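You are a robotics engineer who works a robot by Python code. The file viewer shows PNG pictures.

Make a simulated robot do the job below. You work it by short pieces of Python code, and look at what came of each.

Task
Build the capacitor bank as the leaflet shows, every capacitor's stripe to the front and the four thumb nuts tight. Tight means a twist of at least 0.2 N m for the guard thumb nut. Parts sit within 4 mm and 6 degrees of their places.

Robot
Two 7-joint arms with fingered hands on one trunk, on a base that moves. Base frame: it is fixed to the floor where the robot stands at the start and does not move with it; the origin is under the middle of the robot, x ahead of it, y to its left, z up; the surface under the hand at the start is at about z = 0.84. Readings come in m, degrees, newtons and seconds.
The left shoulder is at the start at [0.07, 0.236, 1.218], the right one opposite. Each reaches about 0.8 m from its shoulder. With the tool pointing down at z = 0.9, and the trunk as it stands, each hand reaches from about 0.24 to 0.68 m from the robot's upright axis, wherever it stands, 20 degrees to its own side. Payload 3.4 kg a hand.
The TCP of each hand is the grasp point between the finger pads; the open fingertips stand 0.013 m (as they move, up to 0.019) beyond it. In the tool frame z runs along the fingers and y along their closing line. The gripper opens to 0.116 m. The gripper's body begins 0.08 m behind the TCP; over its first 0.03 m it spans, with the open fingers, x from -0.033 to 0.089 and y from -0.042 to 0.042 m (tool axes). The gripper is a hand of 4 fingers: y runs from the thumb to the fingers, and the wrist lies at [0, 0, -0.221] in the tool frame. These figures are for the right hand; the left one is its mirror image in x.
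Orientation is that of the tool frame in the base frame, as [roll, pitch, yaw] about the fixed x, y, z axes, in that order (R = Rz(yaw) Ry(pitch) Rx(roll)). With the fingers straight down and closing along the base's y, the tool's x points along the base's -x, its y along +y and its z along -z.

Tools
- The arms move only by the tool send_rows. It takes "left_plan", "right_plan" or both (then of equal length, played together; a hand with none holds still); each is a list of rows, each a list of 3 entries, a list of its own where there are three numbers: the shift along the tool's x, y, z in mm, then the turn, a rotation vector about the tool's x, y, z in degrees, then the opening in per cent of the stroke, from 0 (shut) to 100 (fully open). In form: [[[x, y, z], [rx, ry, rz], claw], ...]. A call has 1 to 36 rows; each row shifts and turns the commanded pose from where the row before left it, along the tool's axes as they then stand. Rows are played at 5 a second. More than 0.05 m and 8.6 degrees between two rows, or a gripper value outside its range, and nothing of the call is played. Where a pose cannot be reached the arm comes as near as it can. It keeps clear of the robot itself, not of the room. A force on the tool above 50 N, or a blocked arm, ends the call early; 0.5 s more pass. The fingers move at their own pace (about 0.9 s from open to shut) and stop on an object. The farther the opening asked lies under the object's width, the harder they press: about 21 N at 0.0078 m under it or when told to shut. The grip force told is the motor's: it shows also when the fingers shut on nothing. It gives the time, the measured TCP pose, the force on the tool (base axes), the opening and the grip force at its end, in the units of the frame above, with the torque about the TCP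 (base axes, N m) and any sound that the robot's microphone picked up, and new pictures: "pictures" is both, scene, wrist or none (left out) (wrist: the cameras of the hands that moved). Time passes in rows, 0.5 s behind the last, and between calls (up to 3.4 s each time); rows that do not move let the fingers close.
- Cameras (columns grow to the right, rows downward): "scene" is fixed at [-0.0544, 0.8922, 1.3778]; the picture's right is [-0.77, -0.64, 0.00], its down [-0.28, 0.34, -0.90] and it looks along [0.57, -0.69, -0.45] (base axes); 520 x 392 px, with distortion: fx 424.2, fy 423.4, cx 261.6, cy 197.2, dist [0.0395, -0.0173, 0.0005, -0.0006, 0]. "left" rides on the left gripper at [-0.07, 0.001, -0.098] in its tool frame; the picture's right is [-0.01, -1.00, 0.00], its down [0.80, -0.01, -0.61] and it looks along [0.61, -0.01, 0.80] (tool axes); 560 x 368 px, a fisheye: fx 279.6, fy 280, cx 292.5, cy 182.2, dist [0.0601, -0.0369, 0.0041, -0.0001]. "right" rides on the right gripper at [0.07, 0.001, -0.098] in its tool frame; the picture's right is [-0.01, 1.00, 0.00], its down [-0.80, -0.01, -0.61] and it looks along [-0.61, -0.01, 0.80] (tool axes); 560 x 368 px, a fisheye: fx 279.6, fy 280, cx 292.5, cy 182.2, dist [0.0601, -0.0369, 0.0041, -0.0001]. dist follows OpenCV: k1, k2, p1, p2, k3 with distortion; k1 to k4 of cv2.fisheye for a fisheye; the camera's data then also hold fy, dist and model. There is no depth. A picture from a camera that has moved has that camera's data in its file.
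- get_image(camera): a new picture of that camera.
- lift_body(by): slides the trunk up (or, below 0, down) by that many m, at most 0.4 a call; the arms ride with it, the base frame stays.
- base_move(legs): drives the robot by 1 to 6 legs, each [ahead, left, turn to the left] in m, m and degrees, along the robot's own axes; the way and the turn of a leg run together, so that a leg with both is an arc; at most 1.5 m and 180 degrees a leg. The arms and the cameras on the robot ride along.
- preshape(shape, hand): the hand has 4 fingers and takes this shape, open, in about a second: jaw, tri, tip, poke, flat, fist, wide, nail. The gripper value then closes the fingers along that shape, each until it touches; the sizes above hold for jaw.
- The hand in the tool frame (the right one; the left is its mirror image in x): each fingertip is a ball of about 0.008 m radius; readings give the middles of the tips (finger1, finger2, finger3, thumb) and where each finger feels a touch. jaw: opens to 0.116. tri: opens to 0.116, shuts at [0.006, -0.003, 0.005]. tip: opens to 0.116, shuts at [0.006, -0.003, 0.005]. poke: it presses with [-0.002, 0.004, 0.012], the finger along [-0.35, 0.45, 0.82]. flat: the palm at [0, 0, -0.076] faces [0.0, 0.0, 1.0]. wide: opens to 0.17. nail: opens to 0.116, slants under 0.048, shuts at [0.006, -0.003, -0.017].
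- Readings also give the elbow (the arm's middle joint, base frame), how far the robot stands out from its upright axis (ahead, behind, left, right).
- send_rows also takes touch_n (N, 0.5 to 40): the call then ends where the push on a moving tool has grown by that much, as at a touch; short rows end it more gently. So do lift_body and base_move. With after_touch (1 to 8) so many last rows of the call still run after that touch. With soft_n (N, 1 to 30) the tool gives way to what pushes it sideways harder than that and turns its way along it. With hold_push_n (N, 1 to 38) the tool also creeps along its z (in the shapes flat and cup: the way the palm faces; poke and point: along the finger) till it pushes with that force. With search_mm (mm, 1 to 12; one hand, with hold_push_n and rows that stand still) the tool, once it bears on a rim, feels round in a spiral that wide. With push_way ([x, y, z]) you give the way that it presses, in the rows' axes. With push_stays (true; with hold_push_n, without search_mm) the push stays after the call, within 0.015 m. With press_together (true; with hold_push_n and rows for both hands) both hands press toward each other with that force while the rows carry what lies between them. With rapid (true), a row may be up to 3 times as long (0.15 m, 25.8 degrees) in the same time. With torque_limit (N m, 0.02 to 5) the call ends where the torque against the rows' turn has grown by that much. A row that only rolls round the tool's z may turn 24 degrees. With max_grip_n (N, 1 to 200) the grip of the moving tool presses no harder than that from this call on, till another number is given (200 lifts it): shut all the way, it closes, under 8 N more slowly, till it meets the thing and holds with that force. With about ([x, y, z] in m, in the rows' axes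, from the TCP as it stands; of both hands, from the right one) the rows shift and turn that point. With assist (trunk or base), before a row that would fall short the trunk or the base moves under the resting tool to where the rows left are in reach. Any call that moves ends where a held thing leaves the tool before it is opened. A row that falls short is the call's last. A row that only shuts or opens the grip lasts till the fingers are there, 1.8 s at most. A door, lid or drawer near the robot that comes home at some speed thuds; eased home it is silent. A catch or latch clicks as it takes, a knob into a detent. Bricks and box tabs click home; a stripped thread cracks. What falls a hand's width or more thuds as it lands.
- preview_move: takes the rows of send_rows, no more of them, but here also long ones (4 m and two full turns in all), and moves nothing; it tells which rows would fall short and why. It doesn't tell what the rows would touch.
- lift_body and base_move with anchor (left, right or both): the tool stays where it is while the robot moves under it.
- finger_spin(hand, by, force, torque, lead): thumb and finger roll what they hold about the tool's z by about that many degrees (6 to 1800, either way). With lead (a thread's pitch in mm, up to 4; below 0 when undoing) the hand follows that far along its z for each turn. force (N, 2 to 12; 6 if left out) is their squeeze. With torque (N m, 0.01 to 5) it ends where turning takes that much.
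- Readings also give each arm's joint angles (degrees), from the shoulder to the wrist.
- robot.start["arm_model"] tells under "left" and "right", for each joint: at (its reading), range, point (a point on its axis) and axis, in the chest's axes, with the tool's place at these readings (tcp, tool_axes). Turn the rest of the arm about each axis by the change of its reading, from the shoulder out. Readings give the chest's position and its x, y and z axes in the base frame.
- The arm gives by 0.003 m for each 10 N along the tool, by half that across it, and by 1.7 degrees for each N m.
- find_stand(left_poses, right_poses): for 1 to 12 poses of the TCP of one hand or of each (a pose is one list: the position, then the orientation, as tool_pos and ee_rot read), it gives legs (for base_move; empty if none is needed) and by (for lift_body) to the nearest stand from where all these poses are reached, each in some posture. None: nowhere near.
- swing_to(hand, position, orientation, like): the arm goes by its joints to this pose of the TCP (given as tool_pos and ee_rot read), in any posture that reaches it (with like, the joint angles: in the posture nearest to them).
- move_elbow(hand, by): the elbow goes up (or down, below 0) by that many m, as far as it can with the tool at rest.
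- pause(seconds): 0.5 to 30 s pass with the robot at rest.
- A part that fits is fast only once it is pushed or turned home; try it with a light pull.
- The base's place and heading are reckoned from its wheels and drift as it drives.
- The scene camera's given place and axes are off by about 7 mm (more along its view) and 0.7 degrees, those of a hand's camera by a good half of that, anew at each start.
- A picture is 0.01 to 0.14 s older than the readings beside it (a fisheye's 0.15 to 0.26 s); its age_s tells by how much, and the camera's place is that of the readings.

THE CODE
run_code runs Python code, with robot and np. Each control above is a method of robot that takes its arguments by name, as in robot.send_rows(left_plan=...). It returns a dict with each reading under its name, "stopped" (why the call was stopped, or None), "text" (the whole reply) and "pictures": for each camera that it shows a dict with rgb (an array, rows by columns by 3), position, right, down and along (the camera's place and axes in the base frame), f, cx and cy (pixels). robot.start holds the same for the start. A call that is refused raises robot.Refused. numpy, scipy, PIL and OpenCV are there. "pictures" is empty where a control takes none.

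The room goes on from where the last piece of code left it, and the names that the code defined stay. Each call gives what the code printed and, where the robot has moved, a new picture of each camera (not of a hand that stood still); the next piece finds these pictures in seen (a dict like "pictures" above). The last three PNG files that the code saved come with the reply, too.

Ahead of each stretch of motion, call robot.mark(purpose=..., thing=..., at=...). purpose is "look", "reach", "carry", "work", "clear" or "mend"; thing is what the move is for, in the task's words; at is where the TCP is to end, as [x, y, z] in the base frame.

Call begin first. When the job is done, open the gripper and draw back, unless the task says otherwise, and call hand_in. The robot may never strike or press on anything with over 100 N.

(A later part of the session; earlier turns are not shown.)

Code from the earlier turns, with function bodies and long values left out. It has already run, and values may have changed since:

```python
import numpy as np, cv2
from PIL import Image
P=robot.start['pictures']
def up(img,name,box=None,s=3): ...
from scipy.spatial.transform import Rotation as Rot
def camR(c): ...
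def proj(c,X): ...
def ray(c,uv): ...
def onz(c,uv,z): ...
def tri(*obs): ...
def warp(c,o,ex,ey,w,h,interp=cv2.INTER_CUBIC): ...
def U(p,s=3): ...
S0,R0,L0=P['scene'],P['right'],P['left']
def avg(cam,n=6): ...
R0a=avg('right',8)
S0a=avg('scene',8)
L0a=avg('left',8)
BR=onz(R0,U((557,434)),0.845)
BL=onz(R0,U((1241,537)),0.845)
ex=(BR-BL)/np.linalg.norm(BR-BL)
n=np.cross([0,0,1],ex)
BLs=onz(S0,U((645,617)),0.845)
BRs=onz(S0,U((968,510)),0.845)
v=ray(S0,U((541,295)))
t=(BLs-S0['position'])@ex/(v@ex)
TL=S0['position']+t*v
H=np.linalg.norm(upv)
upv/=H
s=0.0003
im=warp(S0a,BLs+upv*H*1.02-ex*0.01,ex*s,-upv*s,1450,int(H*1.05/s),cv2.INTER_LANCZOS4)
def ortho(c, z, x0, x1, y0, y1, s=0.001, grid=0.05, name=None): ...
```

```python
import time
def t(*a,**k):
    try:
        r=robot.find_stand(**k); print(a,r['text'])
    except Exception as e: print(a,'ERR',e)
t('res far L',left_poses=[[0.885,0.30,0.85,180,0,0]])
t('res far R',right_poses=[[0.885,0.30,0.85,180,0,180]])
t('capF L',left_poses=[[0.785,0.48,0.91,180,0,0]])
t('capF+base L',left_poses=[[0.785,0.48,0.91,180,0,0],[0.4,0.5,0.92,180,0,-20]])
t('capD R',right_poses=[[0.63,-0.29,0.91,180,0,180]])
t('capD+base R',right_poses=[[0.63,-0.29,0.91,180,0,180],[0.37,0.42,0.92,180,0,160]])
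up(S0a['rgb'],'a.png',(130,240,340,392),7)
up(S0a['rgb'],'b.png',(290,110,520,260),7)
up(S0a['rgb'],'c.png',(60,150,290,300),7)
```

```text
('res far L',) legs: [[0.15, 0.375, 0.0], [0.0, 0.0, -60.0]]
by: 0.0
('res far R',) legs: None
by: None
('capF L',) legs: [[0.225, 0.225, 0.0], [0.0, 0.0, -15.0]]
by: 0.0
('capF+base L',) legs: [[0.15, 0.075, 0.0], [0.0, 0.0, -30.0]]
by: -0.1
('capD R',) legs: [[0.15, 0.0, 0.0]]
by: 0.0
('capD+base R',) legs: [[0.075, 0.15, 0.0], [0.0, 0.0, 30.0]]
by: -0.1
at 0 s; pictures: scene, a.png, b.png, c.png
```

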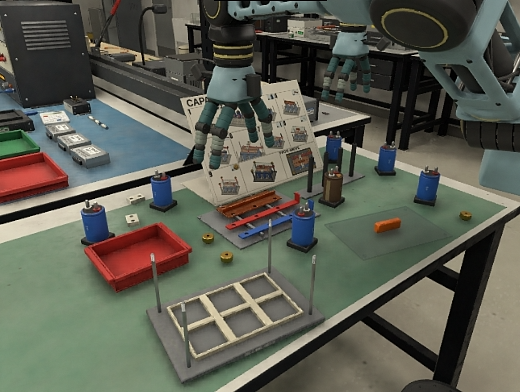

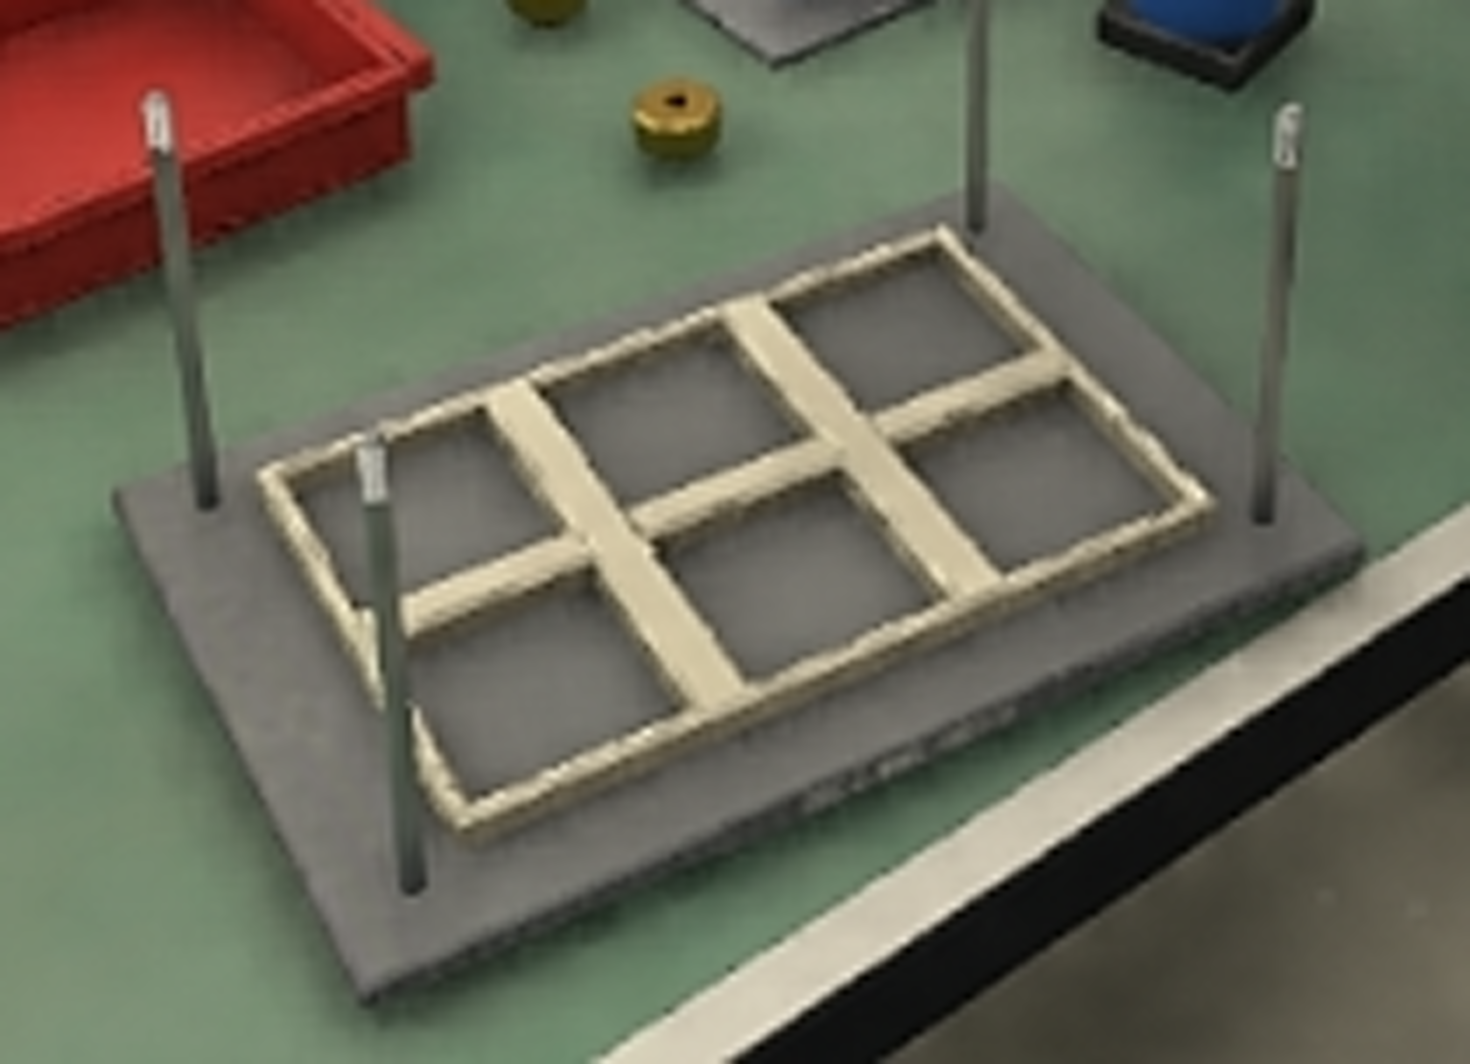

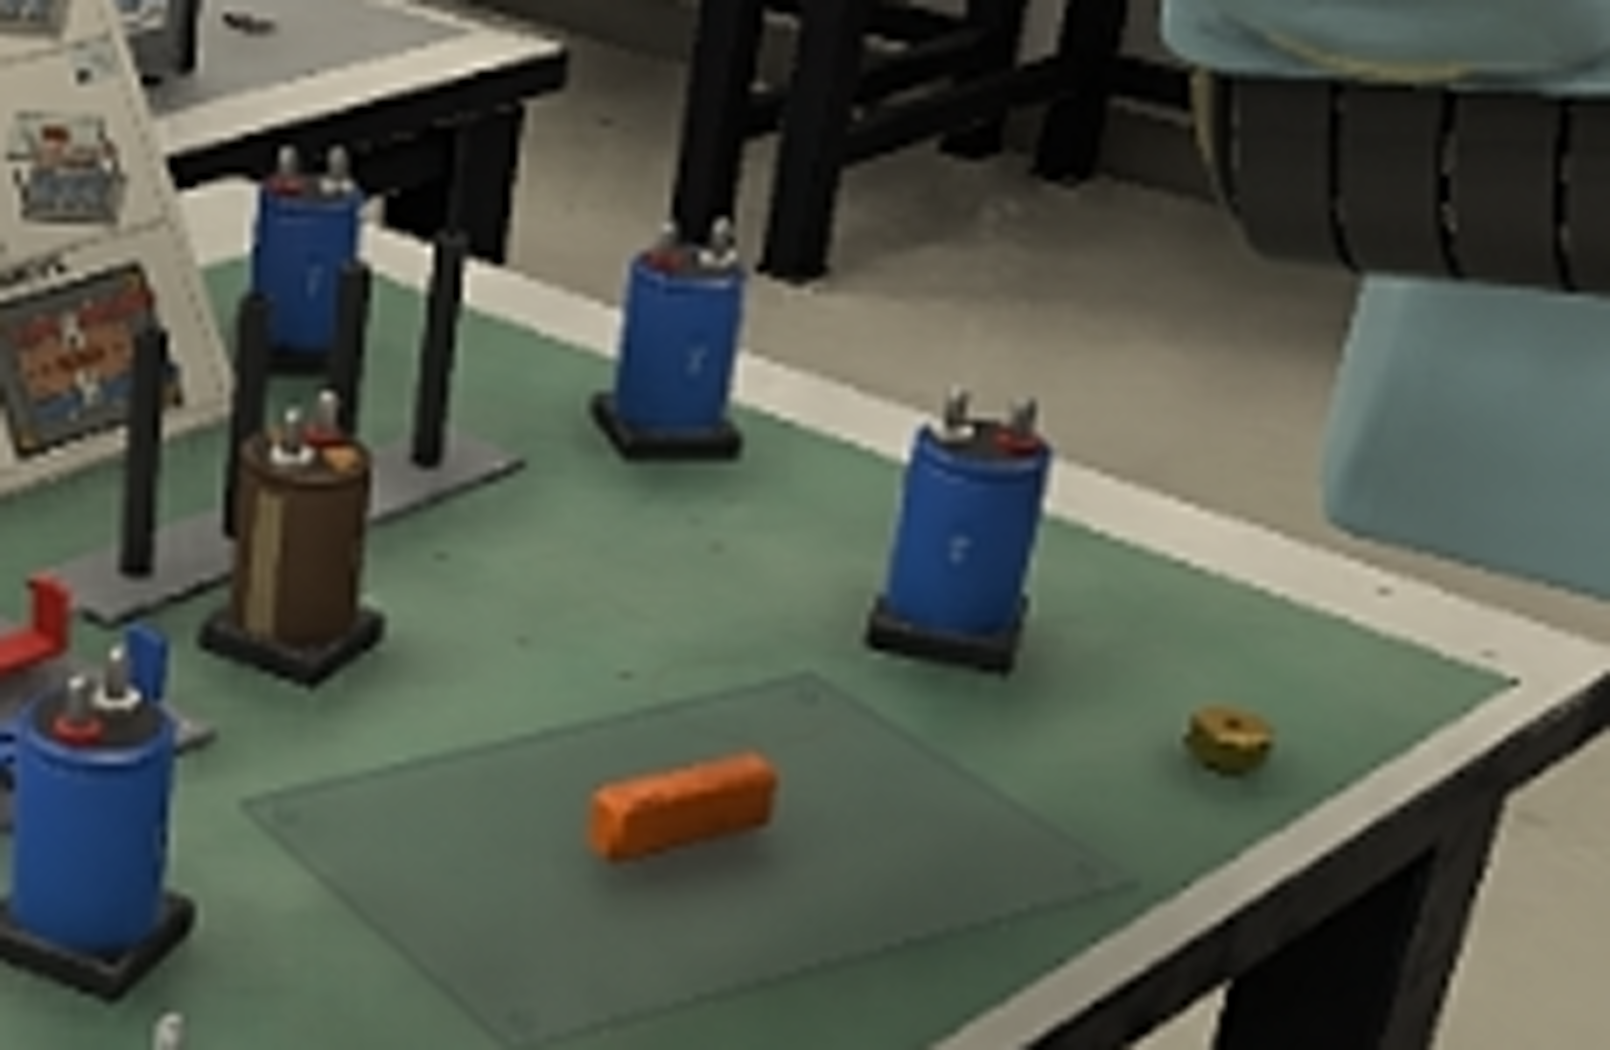

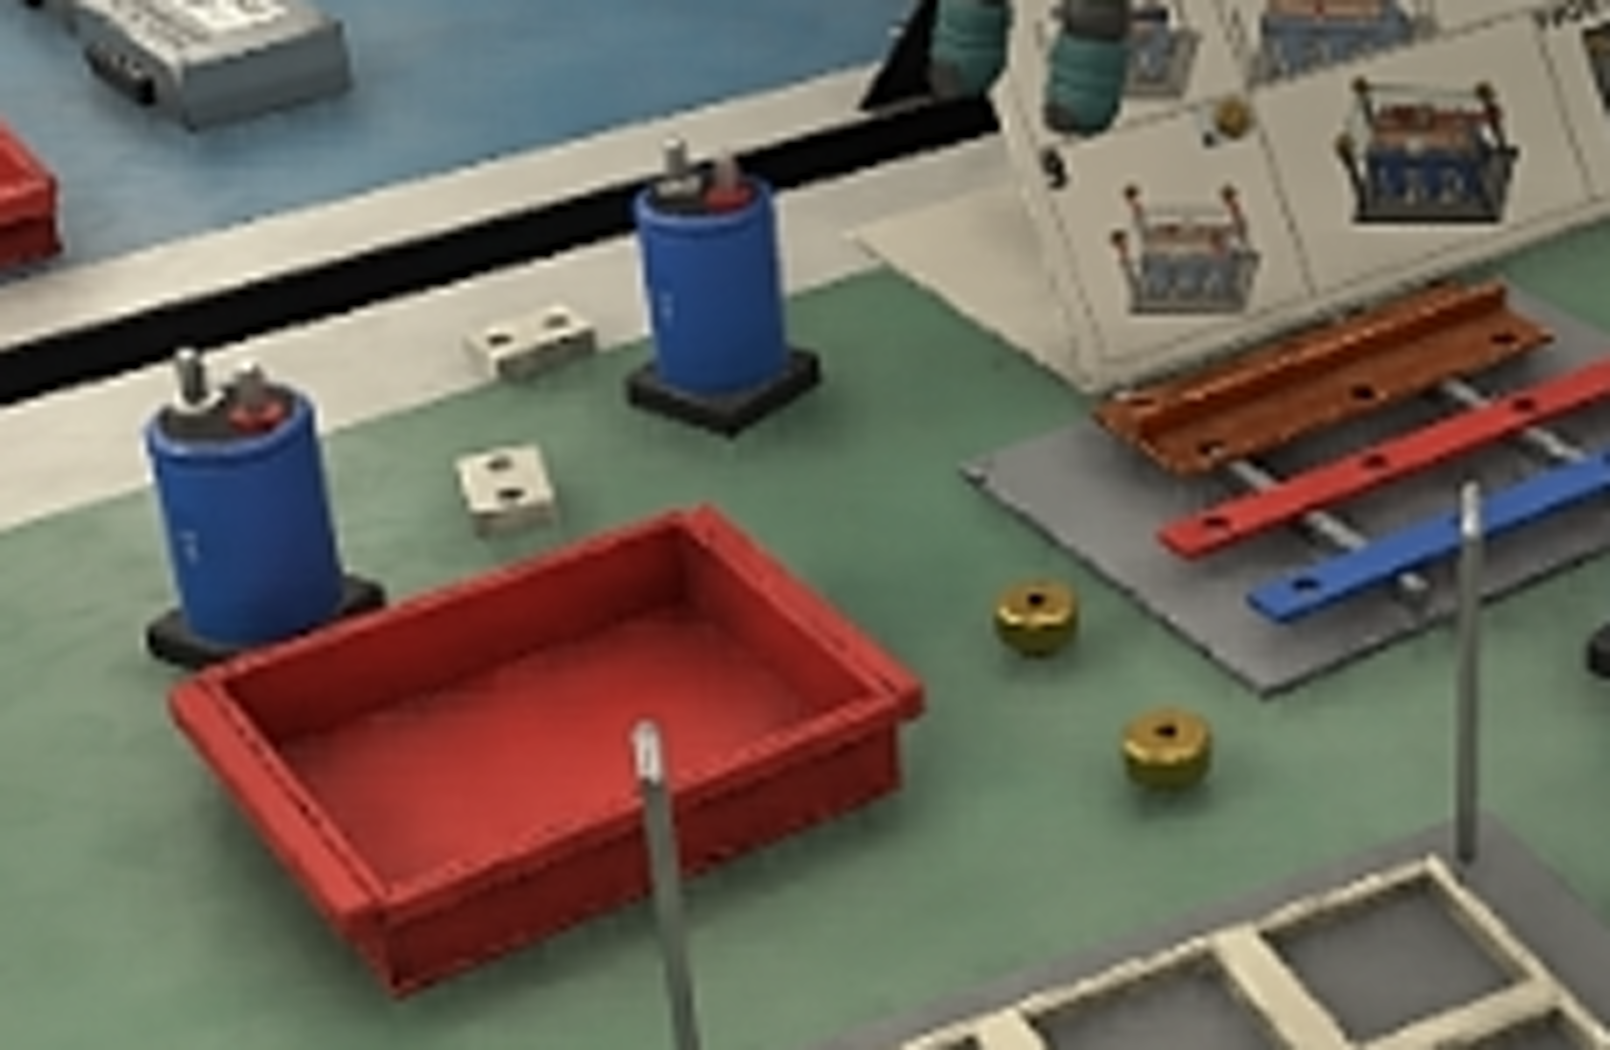

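```python
up(L0a['rgb'],'a.png',(340,140,560,368),5)
AM=robot.start['arm_model']
def fk(h,q,allp=False):
    m=AM[h]; Rm=np.eye(3); p=np.zeros(3); pts=[]; axs=[]
    for i in range(7):
        a=np.array(m['axis'][i]); a=a/np.linalg.norm(a); pt=np.array(m['point'][i])
        pts.append(Rm@pt+p); axs.append(Rm@a)
        Ri=Rot.from_rotvec(a*np.radians(q[i]-m['at'][i])).as_matrix()
        p=Rm@(pt-Ri@pt)+p; Rm=Rm@Ri
    T=Rm@np.array(m['tcp'])+p; Rt=Rm@np.array(m['tool_axes']).T
    return (T,Rt,np.array(pts),np.array(axs)) if allp else (T,Rt)
for h in ('left','right'):
    T,Rt,pts,axs=fk(h,[0,0,0,2,0,0,0],True); print(h,T.round(3),'\n',Rt.round(2),'\n',pts.round(3),'\n',axs.round(2))
for pos in ([0.885,0.30,0.85],[0.8,0.38,0.85],[0.95,0.30,0.85],[1.05,0.30,0.85]):
  for yaw in (0,90,180,-90):
    t('R',pos,yaw,right_poses=[pos+[180,0,yaw]])
    t('L',pos,yaw,left_poses=[pos+[180,0,yaw]])
```

```text
left [ 0.087  0.236 -0.799] 
 [[-0.    1.    0.04]
 [ 1.    0.    0.  ]
 [ 0.    0.04 -1.  ]] 
 [[ 0.067  0.168  0.   ]
 [ 0.067  0.235  0.001]
 [ 0.067  0.235 -0.081]
 [ 0.096  0.235 -0.273]
 [ 0.071  0.235 -0.371]
 [ 0.079  0.235 -0.577]
 [ 0.081  0.235 -0.632]] 
 [[ 0.   -1.   -0.  ]
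 [ 1.    0.    0.  ]
 [-0.   -0.    1.  ]
 [ 0.   -1.   -0.  ]
 [-0.04 -0.    1.  ]
 [ 0.   -1.   -0.  ]
 [-0.04 -0.    1.  ]]
right [ 0.087 -0.237 -0.799] 
 [[ 0.    1.    0.04]
 [ 1.   -0.    0.  ]
 [ 0.    0.04 -1.  ]] 
 [[ 0.067 -0.171  0.   ]
 [ 0.067 -0.238 -0.   ]
 [ 0.067 -0.238 -0.082]
 [ 0.096 -0.237 -0.274]
 [ 0.071 -0.237 -0.372]
 [ 0.079 -0.237 -0.578]
 [ 0.081 -0.237 -0.633]] 
 [[ 0.   -1.   -0.  ]
 [-1.    0.   -0.  ]
 [ 0.    0.   -1.  ]
 [-0.   -1.   -0.  ]
 [ 0.04  0.   -1.  ]
 [-0.   -1.   -0.  ]
 [ 0.04  0.   -1.  ]]
('R', [0.885, 0.3, 0.85], 0) legs: None
by: None
('L', [0.885, 0.3, 0.85], 0) legs: [[0.15, 0.375, 0.0], [0.0, 0.0, -60.0]]
by: 0.0
('R', [0.885, 0.3, 0.85], 90) legs: None
by: None
('L', [0.885, 0.3, 0.85], 90) legs: [[0.15, 0.375, 0.0], [0.0, 0.0, -60.0]]
by: 0.0
('R', [0.885, 0.3, 0.85], 180) legs: None
by: None
('L', [0.885, 0.3, 0.85], 180) legs: [[0.15, 0.375, 0.0], [0.0, 0.0, -60.0]]
by: 0.0
('R', [0.885, 0.3, 0.85], -90) legs: None
by: None
('L', [0.885, 0.3, 0.85], -90) legs: [[0.15, 0.375, 0.0], [0.0, 0.0, -60.0]]
by: 0.0
('R', [0.8, 0.38, 0.85], 0) legs: [[0.225, 0.525, 0.0], [0.0, 0.0, 15.0]]
by: 0.0
('L', [0.8, 0.38, 0.85], 0) legs: [[0.225, 0.225, 0.0], [0.0, 0.0, -15.0]]
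by: 0.0
('R', [0.8, 0.38, 0.85], 90) legs: [[0.225, 0.525, 0.0], [0.0, 0.0, 15.0]]
by: 0.0
('L', [0.8, 0.38, 0.85], 90) legs: [[0.225, 0.225, 0.0], [0.0, 0.0, -15.0]]
by: 0.0
('R', [0.8, 0.38, 0.85], 180) legs: [[0.225, 0.525, 0.0], [0.0, 0.0, 15.0]]
by: 0.0
('L', [0.8, 0.38, 0.85], 180) legs: [[0.225, 0.225, 0.0], [0.0, 0.0, -15.0]]
by: 0.0
('R', [0.8, 0.38, 0.85], -90) legs: [[0.225, 0.525, 0.0], [0.0, 0.0, 15.0]]
by: 0.0
('L', [0.8, 0.38, 0.85], -90) legs: [[0.225, 0.225, 0.0], [0.0, 0.0, -15.0]]
by: 0.0
('R', [0.95, 0.3, 0.85], 0) legs: None
by: None
('L', [0.95, 0.3, 0.85], 0) legs: None
by: None
('R', [0.95, 0.3, 0.85], 90) legs: None
by: None
('L', [0.95, 0.3, 0.85], 90) legs: None
by: None
('R', [0.95, 0.3, 0.85], 180) legs: None
by: None
('L', [0.95, 0.3, 0.85], 180) legs: None
by: None
('R', [0.95, 0.3, 0.85], -90) legs: None
by: None
('L', [0.95, 0.3, 0.85], -90) legs: None
by: None
('R', [1.05, 0.3, 0.85], 0) legs: None
by: None
('L', [1.05, 0.3, 0.85], 0) legs: None
by: None
('R', [1.05, 0.3, 0.85], 90) legs: None
by: None
('L', [1.05, 0.3, 0.85], 90) legs: None
by: None
('R', [1.05, 0.3, 0.85], 180) legs: None
by: None
('L', [1.05, 0.3, 0.85], 180) legs: None
by: None
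('R', [1.05, 0.3, 0.85], -90) legs: None
by: None
('L', [1.05, 0.3, 0.85], -90) legs: None
by: None
at 0 s; pictures: scene, a.png
```

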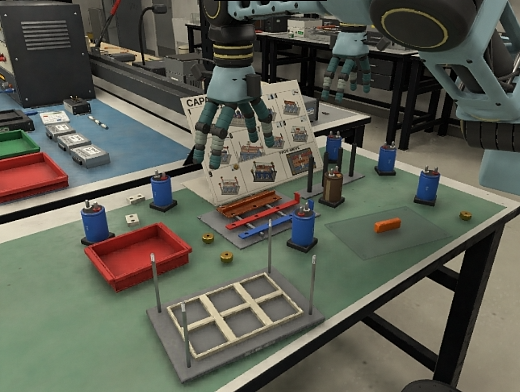

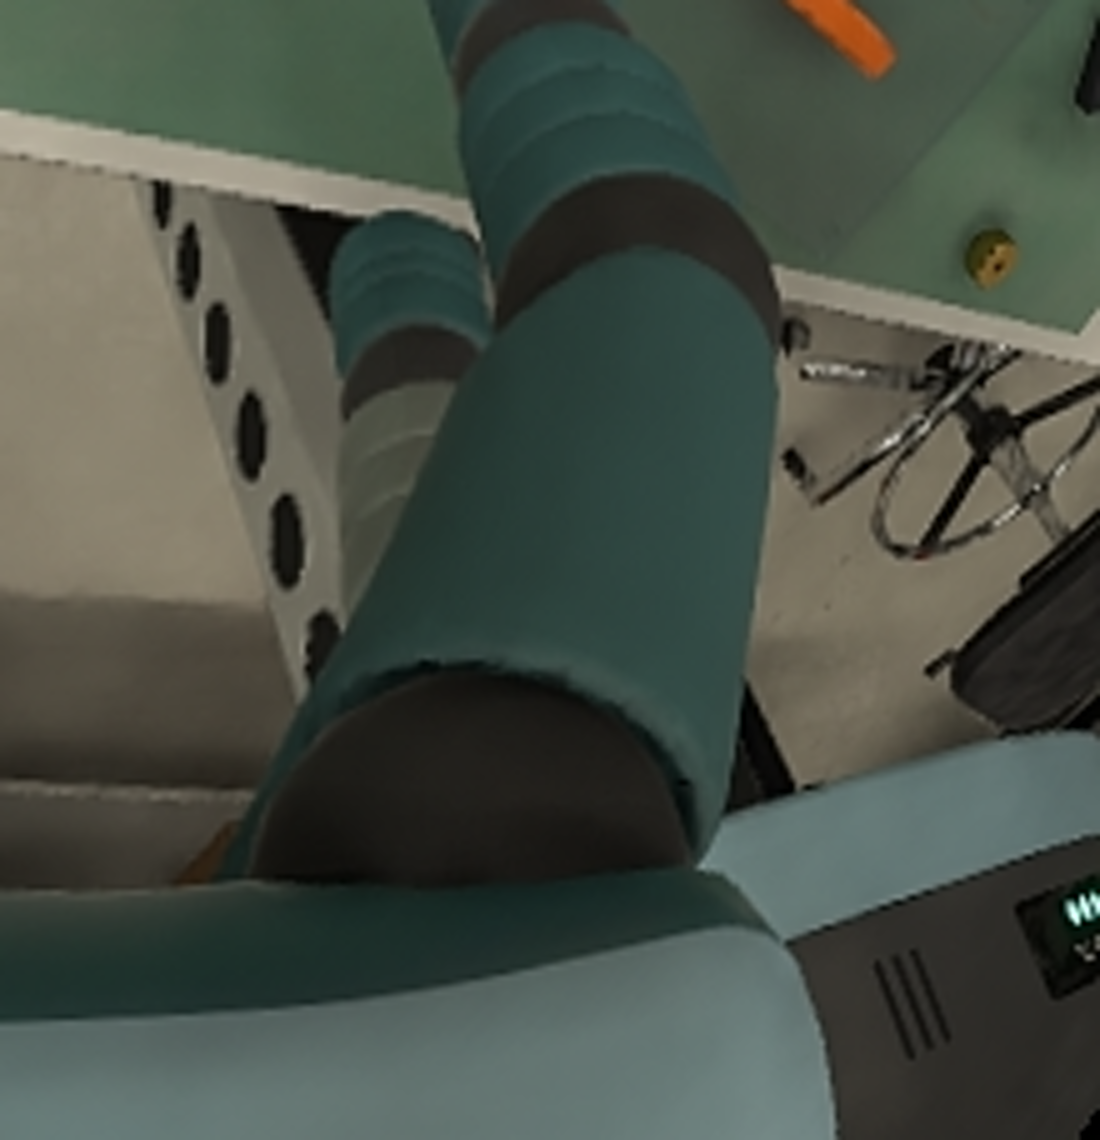

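```python
import pickle
ST=dict(robot.start)
def upd(r):
    for k,v in r.items():
        if k not in('pictures','text'): ST[k]=v
    return r
def pose(h,r=None):
    r=r or ST
    return np.array(r[h+'_tool_pos'],float),Rot.from_euler('xyz',r[h+'_ee_rot'],degrees=True).as_matrix()
def Rz(a): return Rot.from_euler('z',a,degrees=True).as_matrix()
def Rdown(h,cam):  # cam: direction from the TCP to the hand camera, degrees
    return Rz(cam+(180 if h=='left' else 0))@np.diag([1.,-1,-1])
def camdir(h,R):
    x=R[:,0]*(-1 if h=='left' else 1); return np.degrees(np.arctan2(x[1],x[0]))
CAM={'left':0.0,'right':180.0}   # unwrapped camera direction
GR={'left':100,'right':100}
def cur(h):
    p,R=pose(h); c=camdir(h,R); c+=360*round((CAM[h]-c)/360); CAM[h]=c
    tilt=Rot.from_matrix(R@Rdown(h,c).T).as_rotvec(degrees=True)
    return np.r_[p,c,tilt[:2],GR[h]]
def W(p=None,cam=None,g=None,v=1.0,tilt=None,z=None): return dict(p=p,cam=cam,g=g,v=v,tilt=tilt,z=z)
def path(h,wps,start=None,n=None,blend=1.5,ramp=1.5):
    s0=cur(h) if start is None else np.array(start,float)
    K=[s0]; T=[0.]
    for w in wps:
        k=K[-1].copy()
        if w['p'] is not None: k[:len(w['p'])]=w['p']
        if w['z'] is not None: k[2]=w['z']
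        if w['cam'] is not None: k[3]=w['cam']
        k[4:6]=w['tilt'] if w['tilt'] is not None else ((0,0) if len(K)==1 else k[4:6])
        if w['g'] is not None: k[6]=w['g']
        d=k-K[-1]
        T.append(T[-1]+max(np.linalg.norm(d[:3])/(0.046*w['v']),np.linalg.norm(d[3:6])/8.2,0.05)); K.append(k)
    K=np.array(K); dt=0.02; tt=np.arange(-blend,T[-1]+blend+dt,dt)
    D=np.stack([np.interp(tt,T,K[:,i]) for i in range(7)],1)
    m=max(1,int(blend/dt)); ker=np.ones(m)/m
    D=np.stack([np.convolve(np.r_[[D[0,i]]*m,D[:,i],[D[-1,i]]*m],ker,'same')[m:-m] for i in range(7)],1)
    t0,t1=-blend/2-dt,T[-1]+blend/2+dt
    N=max(int(np.ceil(t1-t0)),n or 1); ts=np.linspace(t0,t1,N+1)
    Q=np.stack([np.interp(ts,tt,D[:,i]) for i in range(7)],1); Q[0]=K[0]; Q[-1]=K[-1]
    return Q
def QR(h,q): return Rot.from_rotvec([q[4],q[5],0],degrees=True).as_matrix()@Rdown(h,q[3])
def rows(h,Q):
    out=[]
    for a,b in zip(Q[:-1],Q[1:]):
        Ra,Rb=QR(h,a),QR(h,b)
        out.append([(Ra.T@(b[:3]-a[:3])*1000).round(3).tolist(),Rot.from_matrix(Ra.T@Rb).as_rotvec(degrees=True).round(3).tolist(),float(np.clip(round(b[6],1),0,100))])
    return out
def brief(r,h):
    c=cur(h)
    print(h,'t',r['t'],'stop',r['stopped'],'pos',c[:3].round(4),'cam %.1f'%c[3],'tilt',c[4:6].round(2),'F',r[h+'_ft_force'],'T',r[h+'_wrist_torque'],'w',r[h+'_grip_width'],'gf',r[h+'_grip_force'],'q',r[h+'_joint angles'])
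    known=('t:','left_','right_','trunk','robot x','stands','chest')
    ex=[l for l in r['text'].split('\n') if not l.startswith(known) or (l.startswith(h) and ('touch' in l or 'mean' in l))]
    if ex: print('   ',' | '.join(ex))
def go(h,wps,hold=0,blend=1.5,**kw):
    Q=path(h,wps,blend=blend); rw=rows(h,Q)+[[[0,0,0],[0,0,0],float(Q[-1,6])]]*hold
    for i in range(0,len(rw),36):
        r=upd(robot.send_rows(**{h+'_plan':rw[i:i+36]},**kw)); j=min(i+36,len(Q)-1)
        CAM[h]=Q[j,3]; GR[h]=Q[j,6]
        if r['stopped']: break
    brief(r,h); return r
def prev(h,wps,start=None):
    Q=path(h,wps); rw=rows(h,Q)
    if len(rw)>36:
        idx=np.unique(np.linspace(0,len(Q)-1,37).round().astype(int)); rw=rows(h,Q[idx])
    r=robot.preview_move(**{h+'_plan':rw}); print(len(Q)-1,'rows:',r['text']); return r
prev('left',[W([0.418,0.202,1.02],183,65),W(z=0.91),W(z=1.06),W([0.42,0.53,1.06],70),W(z=0.92)])
```

```text
47 rows: every row is in reach
left fingertips at the last pose, as now bent (base frame): [[0.364, 0.57, 0.916], [0.351, 0.534, 0.916], [0.475, 0.489, 0.916], [0.488, 0.525, 0.916]]
at 0 s; pictures: scene
```

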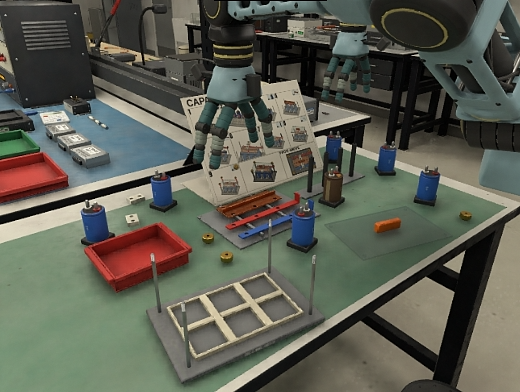

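```python
SH={}   # named shots
def shot(name,cam,n=4):
    ims=[robot.get_image(camera=cam) for _ in range(n)]
    c=dict(ims[-1]['pictures'][cam]); c['rgb']=np.mean([i['pictures'][cam]['rgb'].astype(np.float32) for i in ims],0).round().astype(np.uint8)
    c['cam']=cam; c['stand']=STAND; c['st']=dict(ST); SH[name]=c
    return c
STAND=0
for nm,c,k in(('S0',S0a,'scene'),('R0',R0a,'right'),('L0',L0a,'left')):
    c['cam']=k; c['stand']=0; c['st']=dict(ST); SH[nm]=c
robot.mark(purpose='reach',thing='capacitor 1 (back row)',at=[0.418,0.202,0.91])
r=go('left',[W([0.418,0.202,1.01],183,65)])
print(r['text'])
c=shot('L1','left'); s=shot('S1','scene')
up(c['rgb'],'a.png'); up(s['rgb'],'b.png')
```

```text
left t 6.0 stop None pos [0.418  0.2016 1.008 ] cam 182.9 tilt [ 0.3  -0.08] F [-1.1, -0.3, 0.0] T [0.02, 0.02, 0.02] w 0.0744 gf 0.0 q [-41.8, 138.4, 37.0, 118.2, -64.9, 62.1, 146.7]
    left joints allow a turn about the tool's z of: [320.0, -30.0]
t: 6.0
left_tool_pos: [0.418, 0.2016, 1.008]
left_ee_rot: [-179.7, -0.1, 2.9]
left_ft_force: [-1.1, -0.3, 0.0]
left_wrist_torque: [0.02, 0.02, 0.02]
left_grip_width: 0.0744
left_grip_force: 0.0
left_shape: jaw
left_fingertips: [[-0.0188, 0.0448, 0.0051], [0.0191, 0.0461, 0.0048], [0.019, -0.0452, 0.005], [-0.0192, -0.0459, 0.0048]]
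left_joint angles: [-41.8, 138.4, 37.0, 118.2, -64.9, 62.1, 146.7]
left_elbow: [0.234, 0.4035, 1.3629]
right_tool_pos: [0.4648, -0.0194, 1.1497]
right_ee_rot: [-179.9, 0.0, 180.0]
right_ft_force: [-0.2, -0.2, 0.3]
right_wrist_torque: [0.02, 0.0, -0.03]
right_grip_width: 0.116
right_grip_force: 0.0
right_shape: jaw
right_fingertips: [[0.0183, 0.065, 0.0048], [-0.0189, 0.0656, 0.005], [-0.019, -0.066, 0.0046], [0.0195, -0.0662, 0.0053]]
right_joint angles: [92.7, 12.4, -65.3, 82.1, 89.1, -115.4, -19.9]
right_elbow: [0.342, -0.2695, 1.2424]
left joints allow a turn about the tool's z of: [320.0, -30.0]
trunk travel left (down, up): [-0.725, 0.215]
robot x, y, heading: [0.0007, 0.0002, -0.2]
stands out: [0.512, 0.263, 0.481, 0.34]
chest position: [0.004, 0.0013, 1.2179]
chest axes: [[1.0, 0.0, -0.0029], [0.0, 1.0, -0.0007], [0.0029, 0.0007, 1.0]]
at 6 s; pictures: scene, left, a.png, b.png
```

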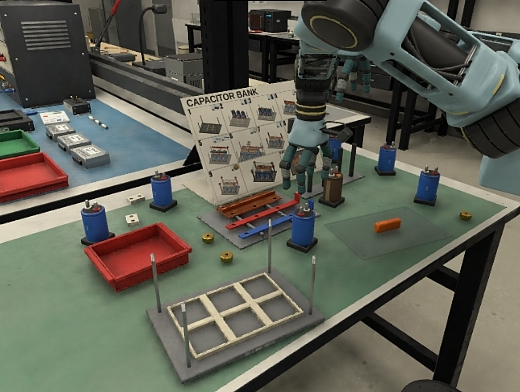

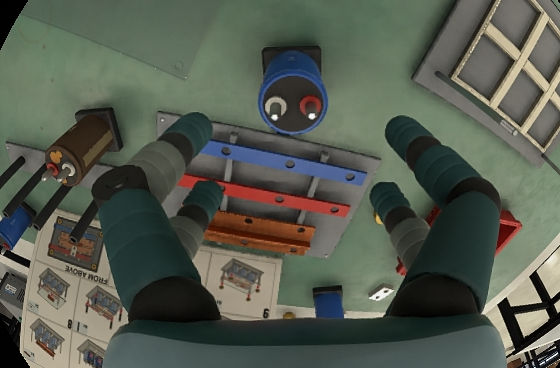

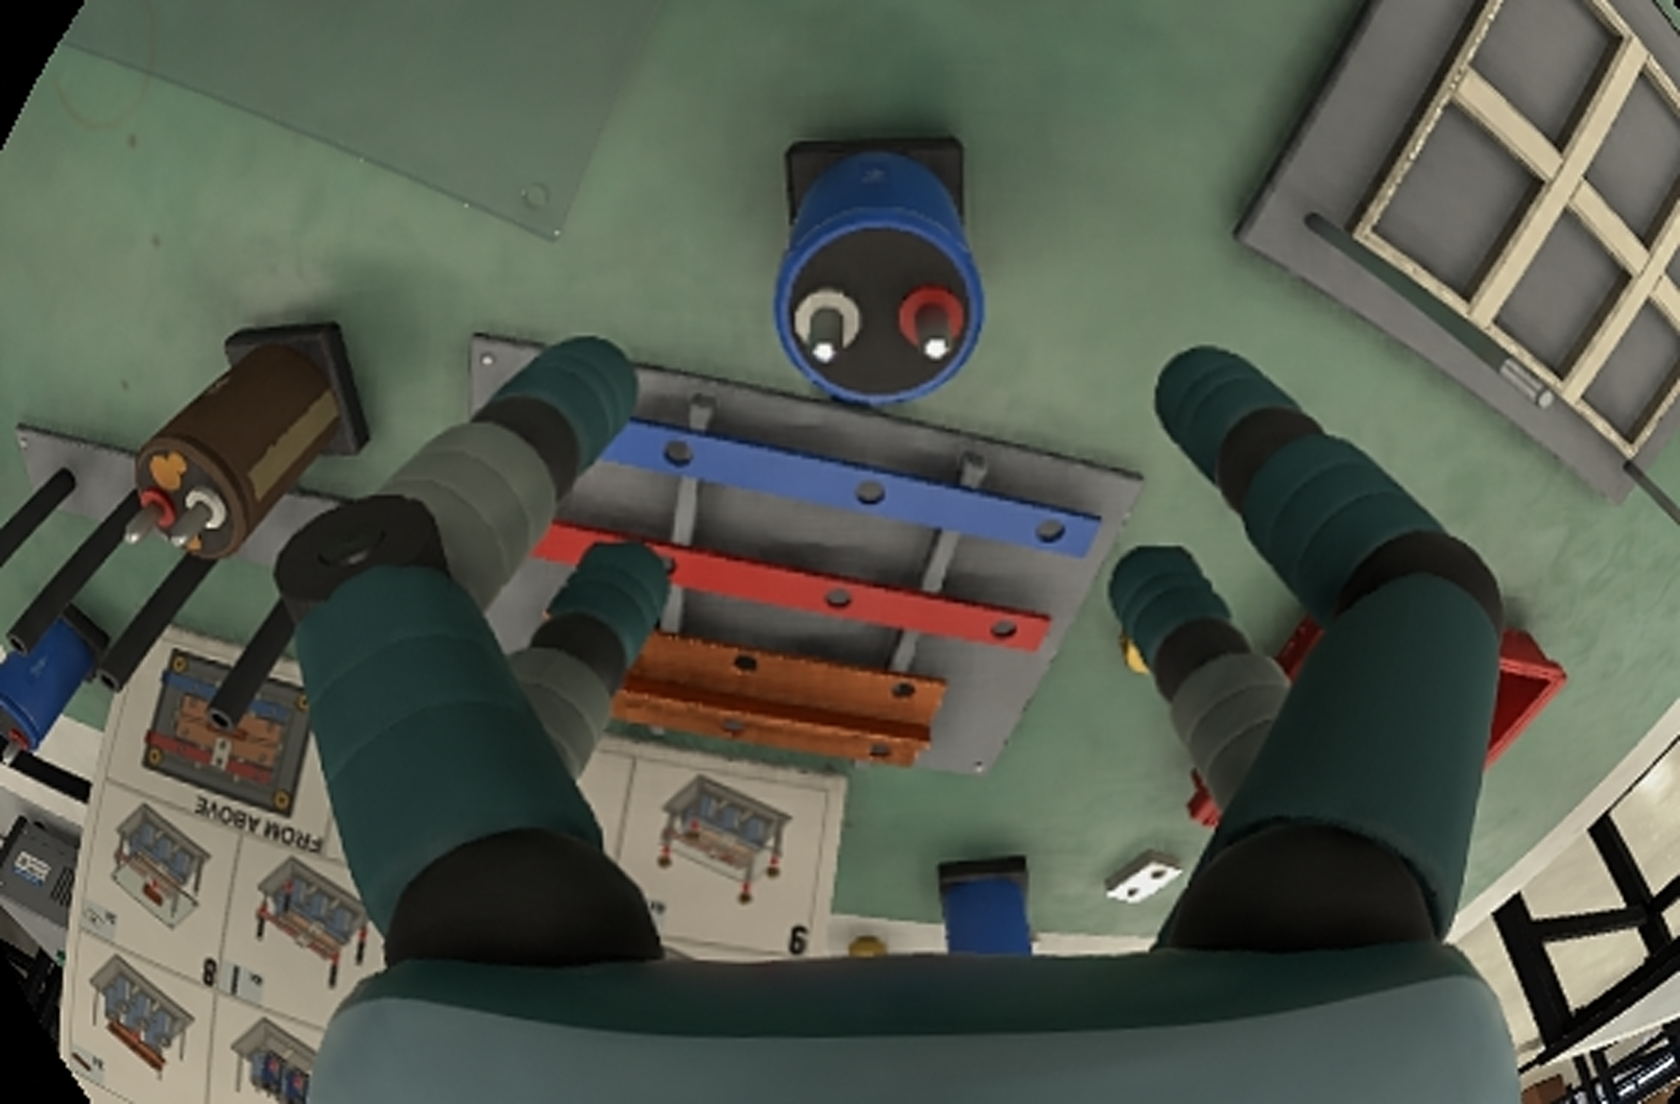

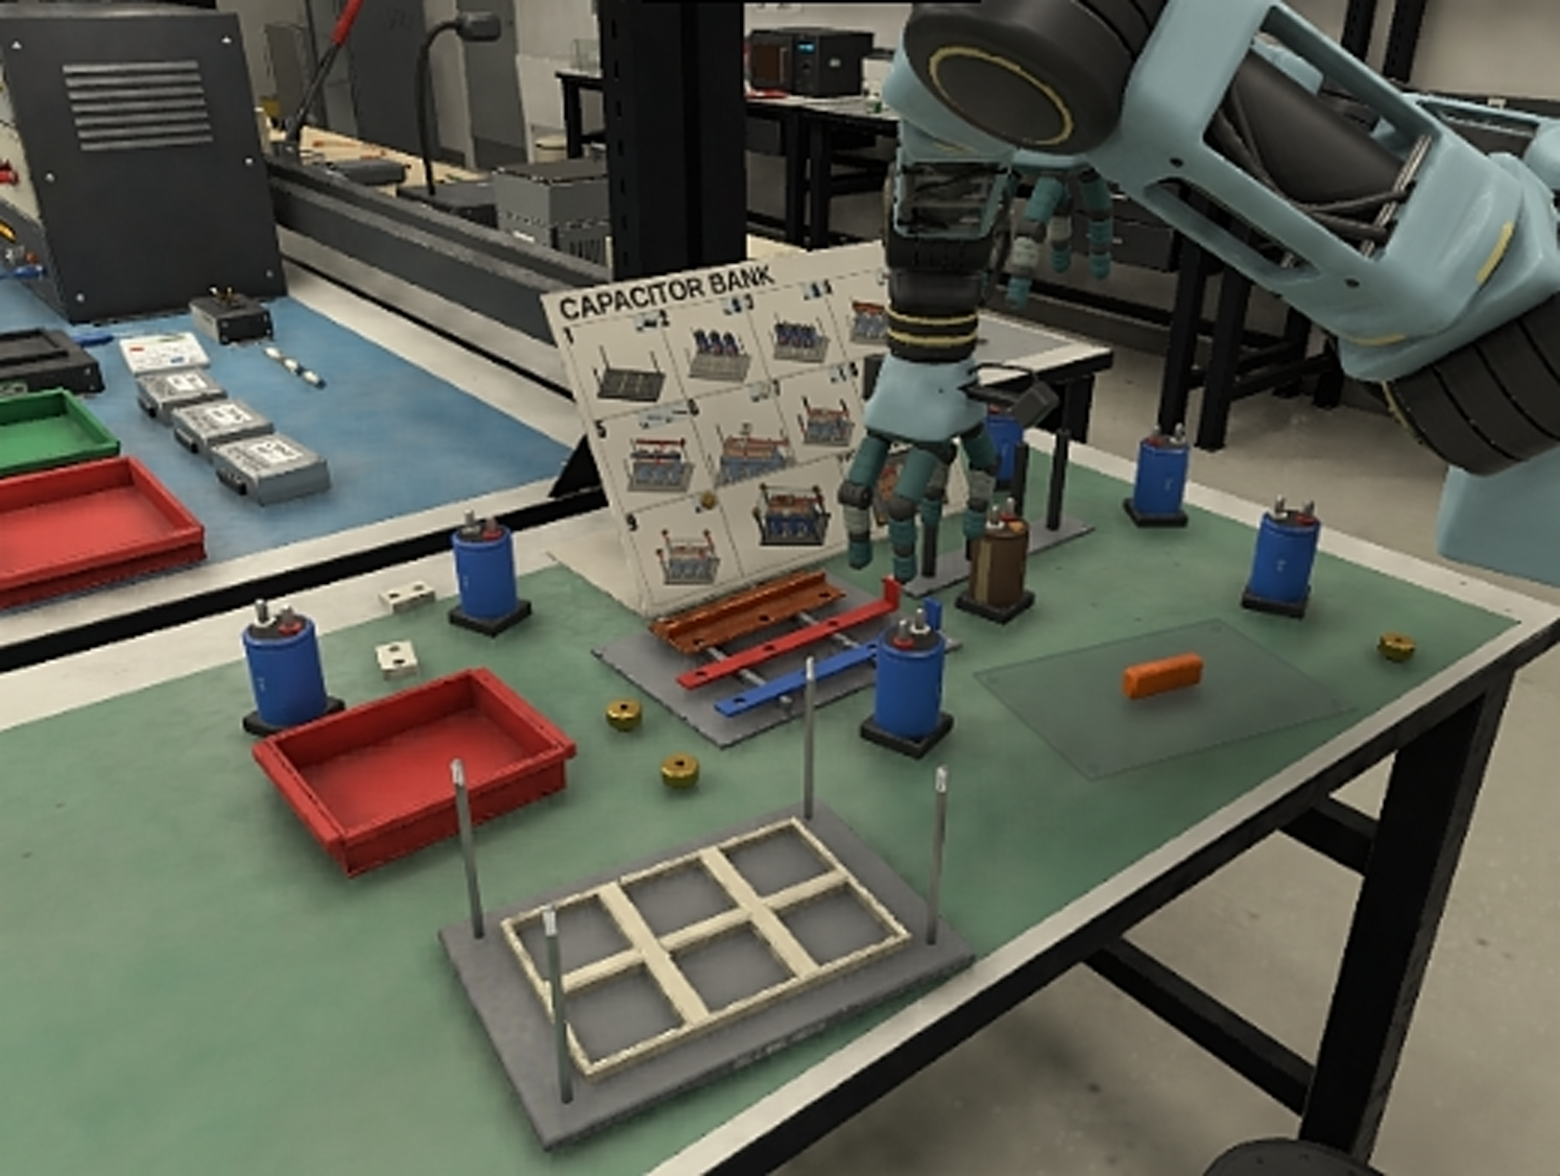

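```python
from scipy.optimize import least_squares
OBS={}
def ob(sh,s=3,**k):
    for n,uv in k.items(): OBS[(sh,n)]=U(uv,s) if s!=1 else np.array(uv,float)
ob('L1',Aw=(824,351),Ar=(935,347),b1=(679,452),b2=(871,492),b3=(1050,529),r2=(838,597),r3=(1003,628),c2=(745,662),c3=(903,689),c5=(732,726),c6=(880,749),
   scr1=(487,359),scr2=(979,766),trayNL=(1143,475),rbBR=(1312,219),rtBR=(1545,398),rbBL=(1628,465),fBR=(1356,233),fBL=(1633,455),gh=(536,195),sp1=(222,719),sp2=(108,679),sp3=(15,644),scr3=(23,441),leafL=(848,776))
ob('R0',Aw=(1428,106),Ar=(1476,111),b1=(1208,221),b2=(1327,258),b3=(1427,294),r1=(1175,317),r2=(1291,347),c1=(1092,386),c2=(1211,409),c4=(1069,456),c5=(1184,476),c6=(1286,495),
   scr1=(1061,148),sp1=(855,419),sp2=(707,398),sp3=(564,379),scr3=(462,241),trayNL=(1470,265),rbBR=(1565,95),n1=(1546,274),n2=(1474,401),leafL=(1241,537),fBR=(1592,92))
ob('L0',Aw=(1441,248),Ar=(1388,248),b1=(1462,58),scr1=(1537,140),rbBR=(1026,200),rtBR=(1087,296),rbBL=(549,48),rtBL=(413,91),rbFR=(919,443),rtFR=(930,594),rbFL=(500,320),
   fBR=(1002,203),fBL=(564,65),fFL=(517,326),fFR=(901,436),gh=(1478,228),n3=(1620,577))
ob('S0',Aw=(920,610),Ar=(903,623),b3=(738,699),r3=(703,673),r2=(772,647),r1=(835,622),c3=(700,642),c2=(765,618),c1=(828,594),rbBR=(808,816),rtBR=(810,660),rbBL=(479,936),rtBL=(457,763),rbFR=(931,942),rtFR=(941,768),rbFL=(566,1100),rtFL=(549,909),
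   fBR=(794,817),fBL=(501,921),fFL=(587,1072),fFR=(911,933),n1=(679,763),n2=(624,707),n3=(1398,640),trayNL=(725,745),sp1=(935,471),sp2=(979,456),sp3=(1022,443),leafL=(645,617),gh=(999,680))
def montage(items,name,r=10,z=10,cols=8):
    tiles=[]
    for c,uv,lab,*more in items:
        x,y=int(round(uv[0])),int(round(uv[1])); im=cv2.copyMakeBorder(c['rgb'],r+40,r+40,r+40,r+40,cv2.BORDER_CONSTANT)[y+40:y+40+2*r+1,x+40:x+40+2*r+1]
        if im.shape[:2]!=(2*r+1,2*r+1): im=np.zeros((2*r+1,2*r+1,3),np.uint8)
        im=cv2.resize(im,None,fx=z,fy=z,interpolation=cv2.INTER_CUBIC)
        for p,col in [(uv,(255,0,255))]+[(m,(0,255,255)) for m in more]:
            q=(int((p[0]-x+r+0.5)*z),int((p[1]-y+r+0.5)*z)); cv2.drawMarker(im,q,col,cv2.MARKER_CROSS,13,1)
        cv2.putText(im,lab,(2,13),0,0.45,(255,255,0),1); tiles.append(im)
    while len(tiles)%cols: tiles.append(np.zeros_like(tiles[0]))
    Image.fromarray(np.vstack([np.hstack(tiles[i:i+cols]) for i in range(0,len(tiles),cols)])).save(name)
it=[(SH[s],uv,s+' '+n) for (s,n),uv in OBS.items()]
montage(it[:32],'a.png',r=9); montage(it[32:64],'b.png',r=9); montage(it[64:],'c.png',r=9)
```

```text
at 6 s; pictures: a.png, b.png, c.png
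```

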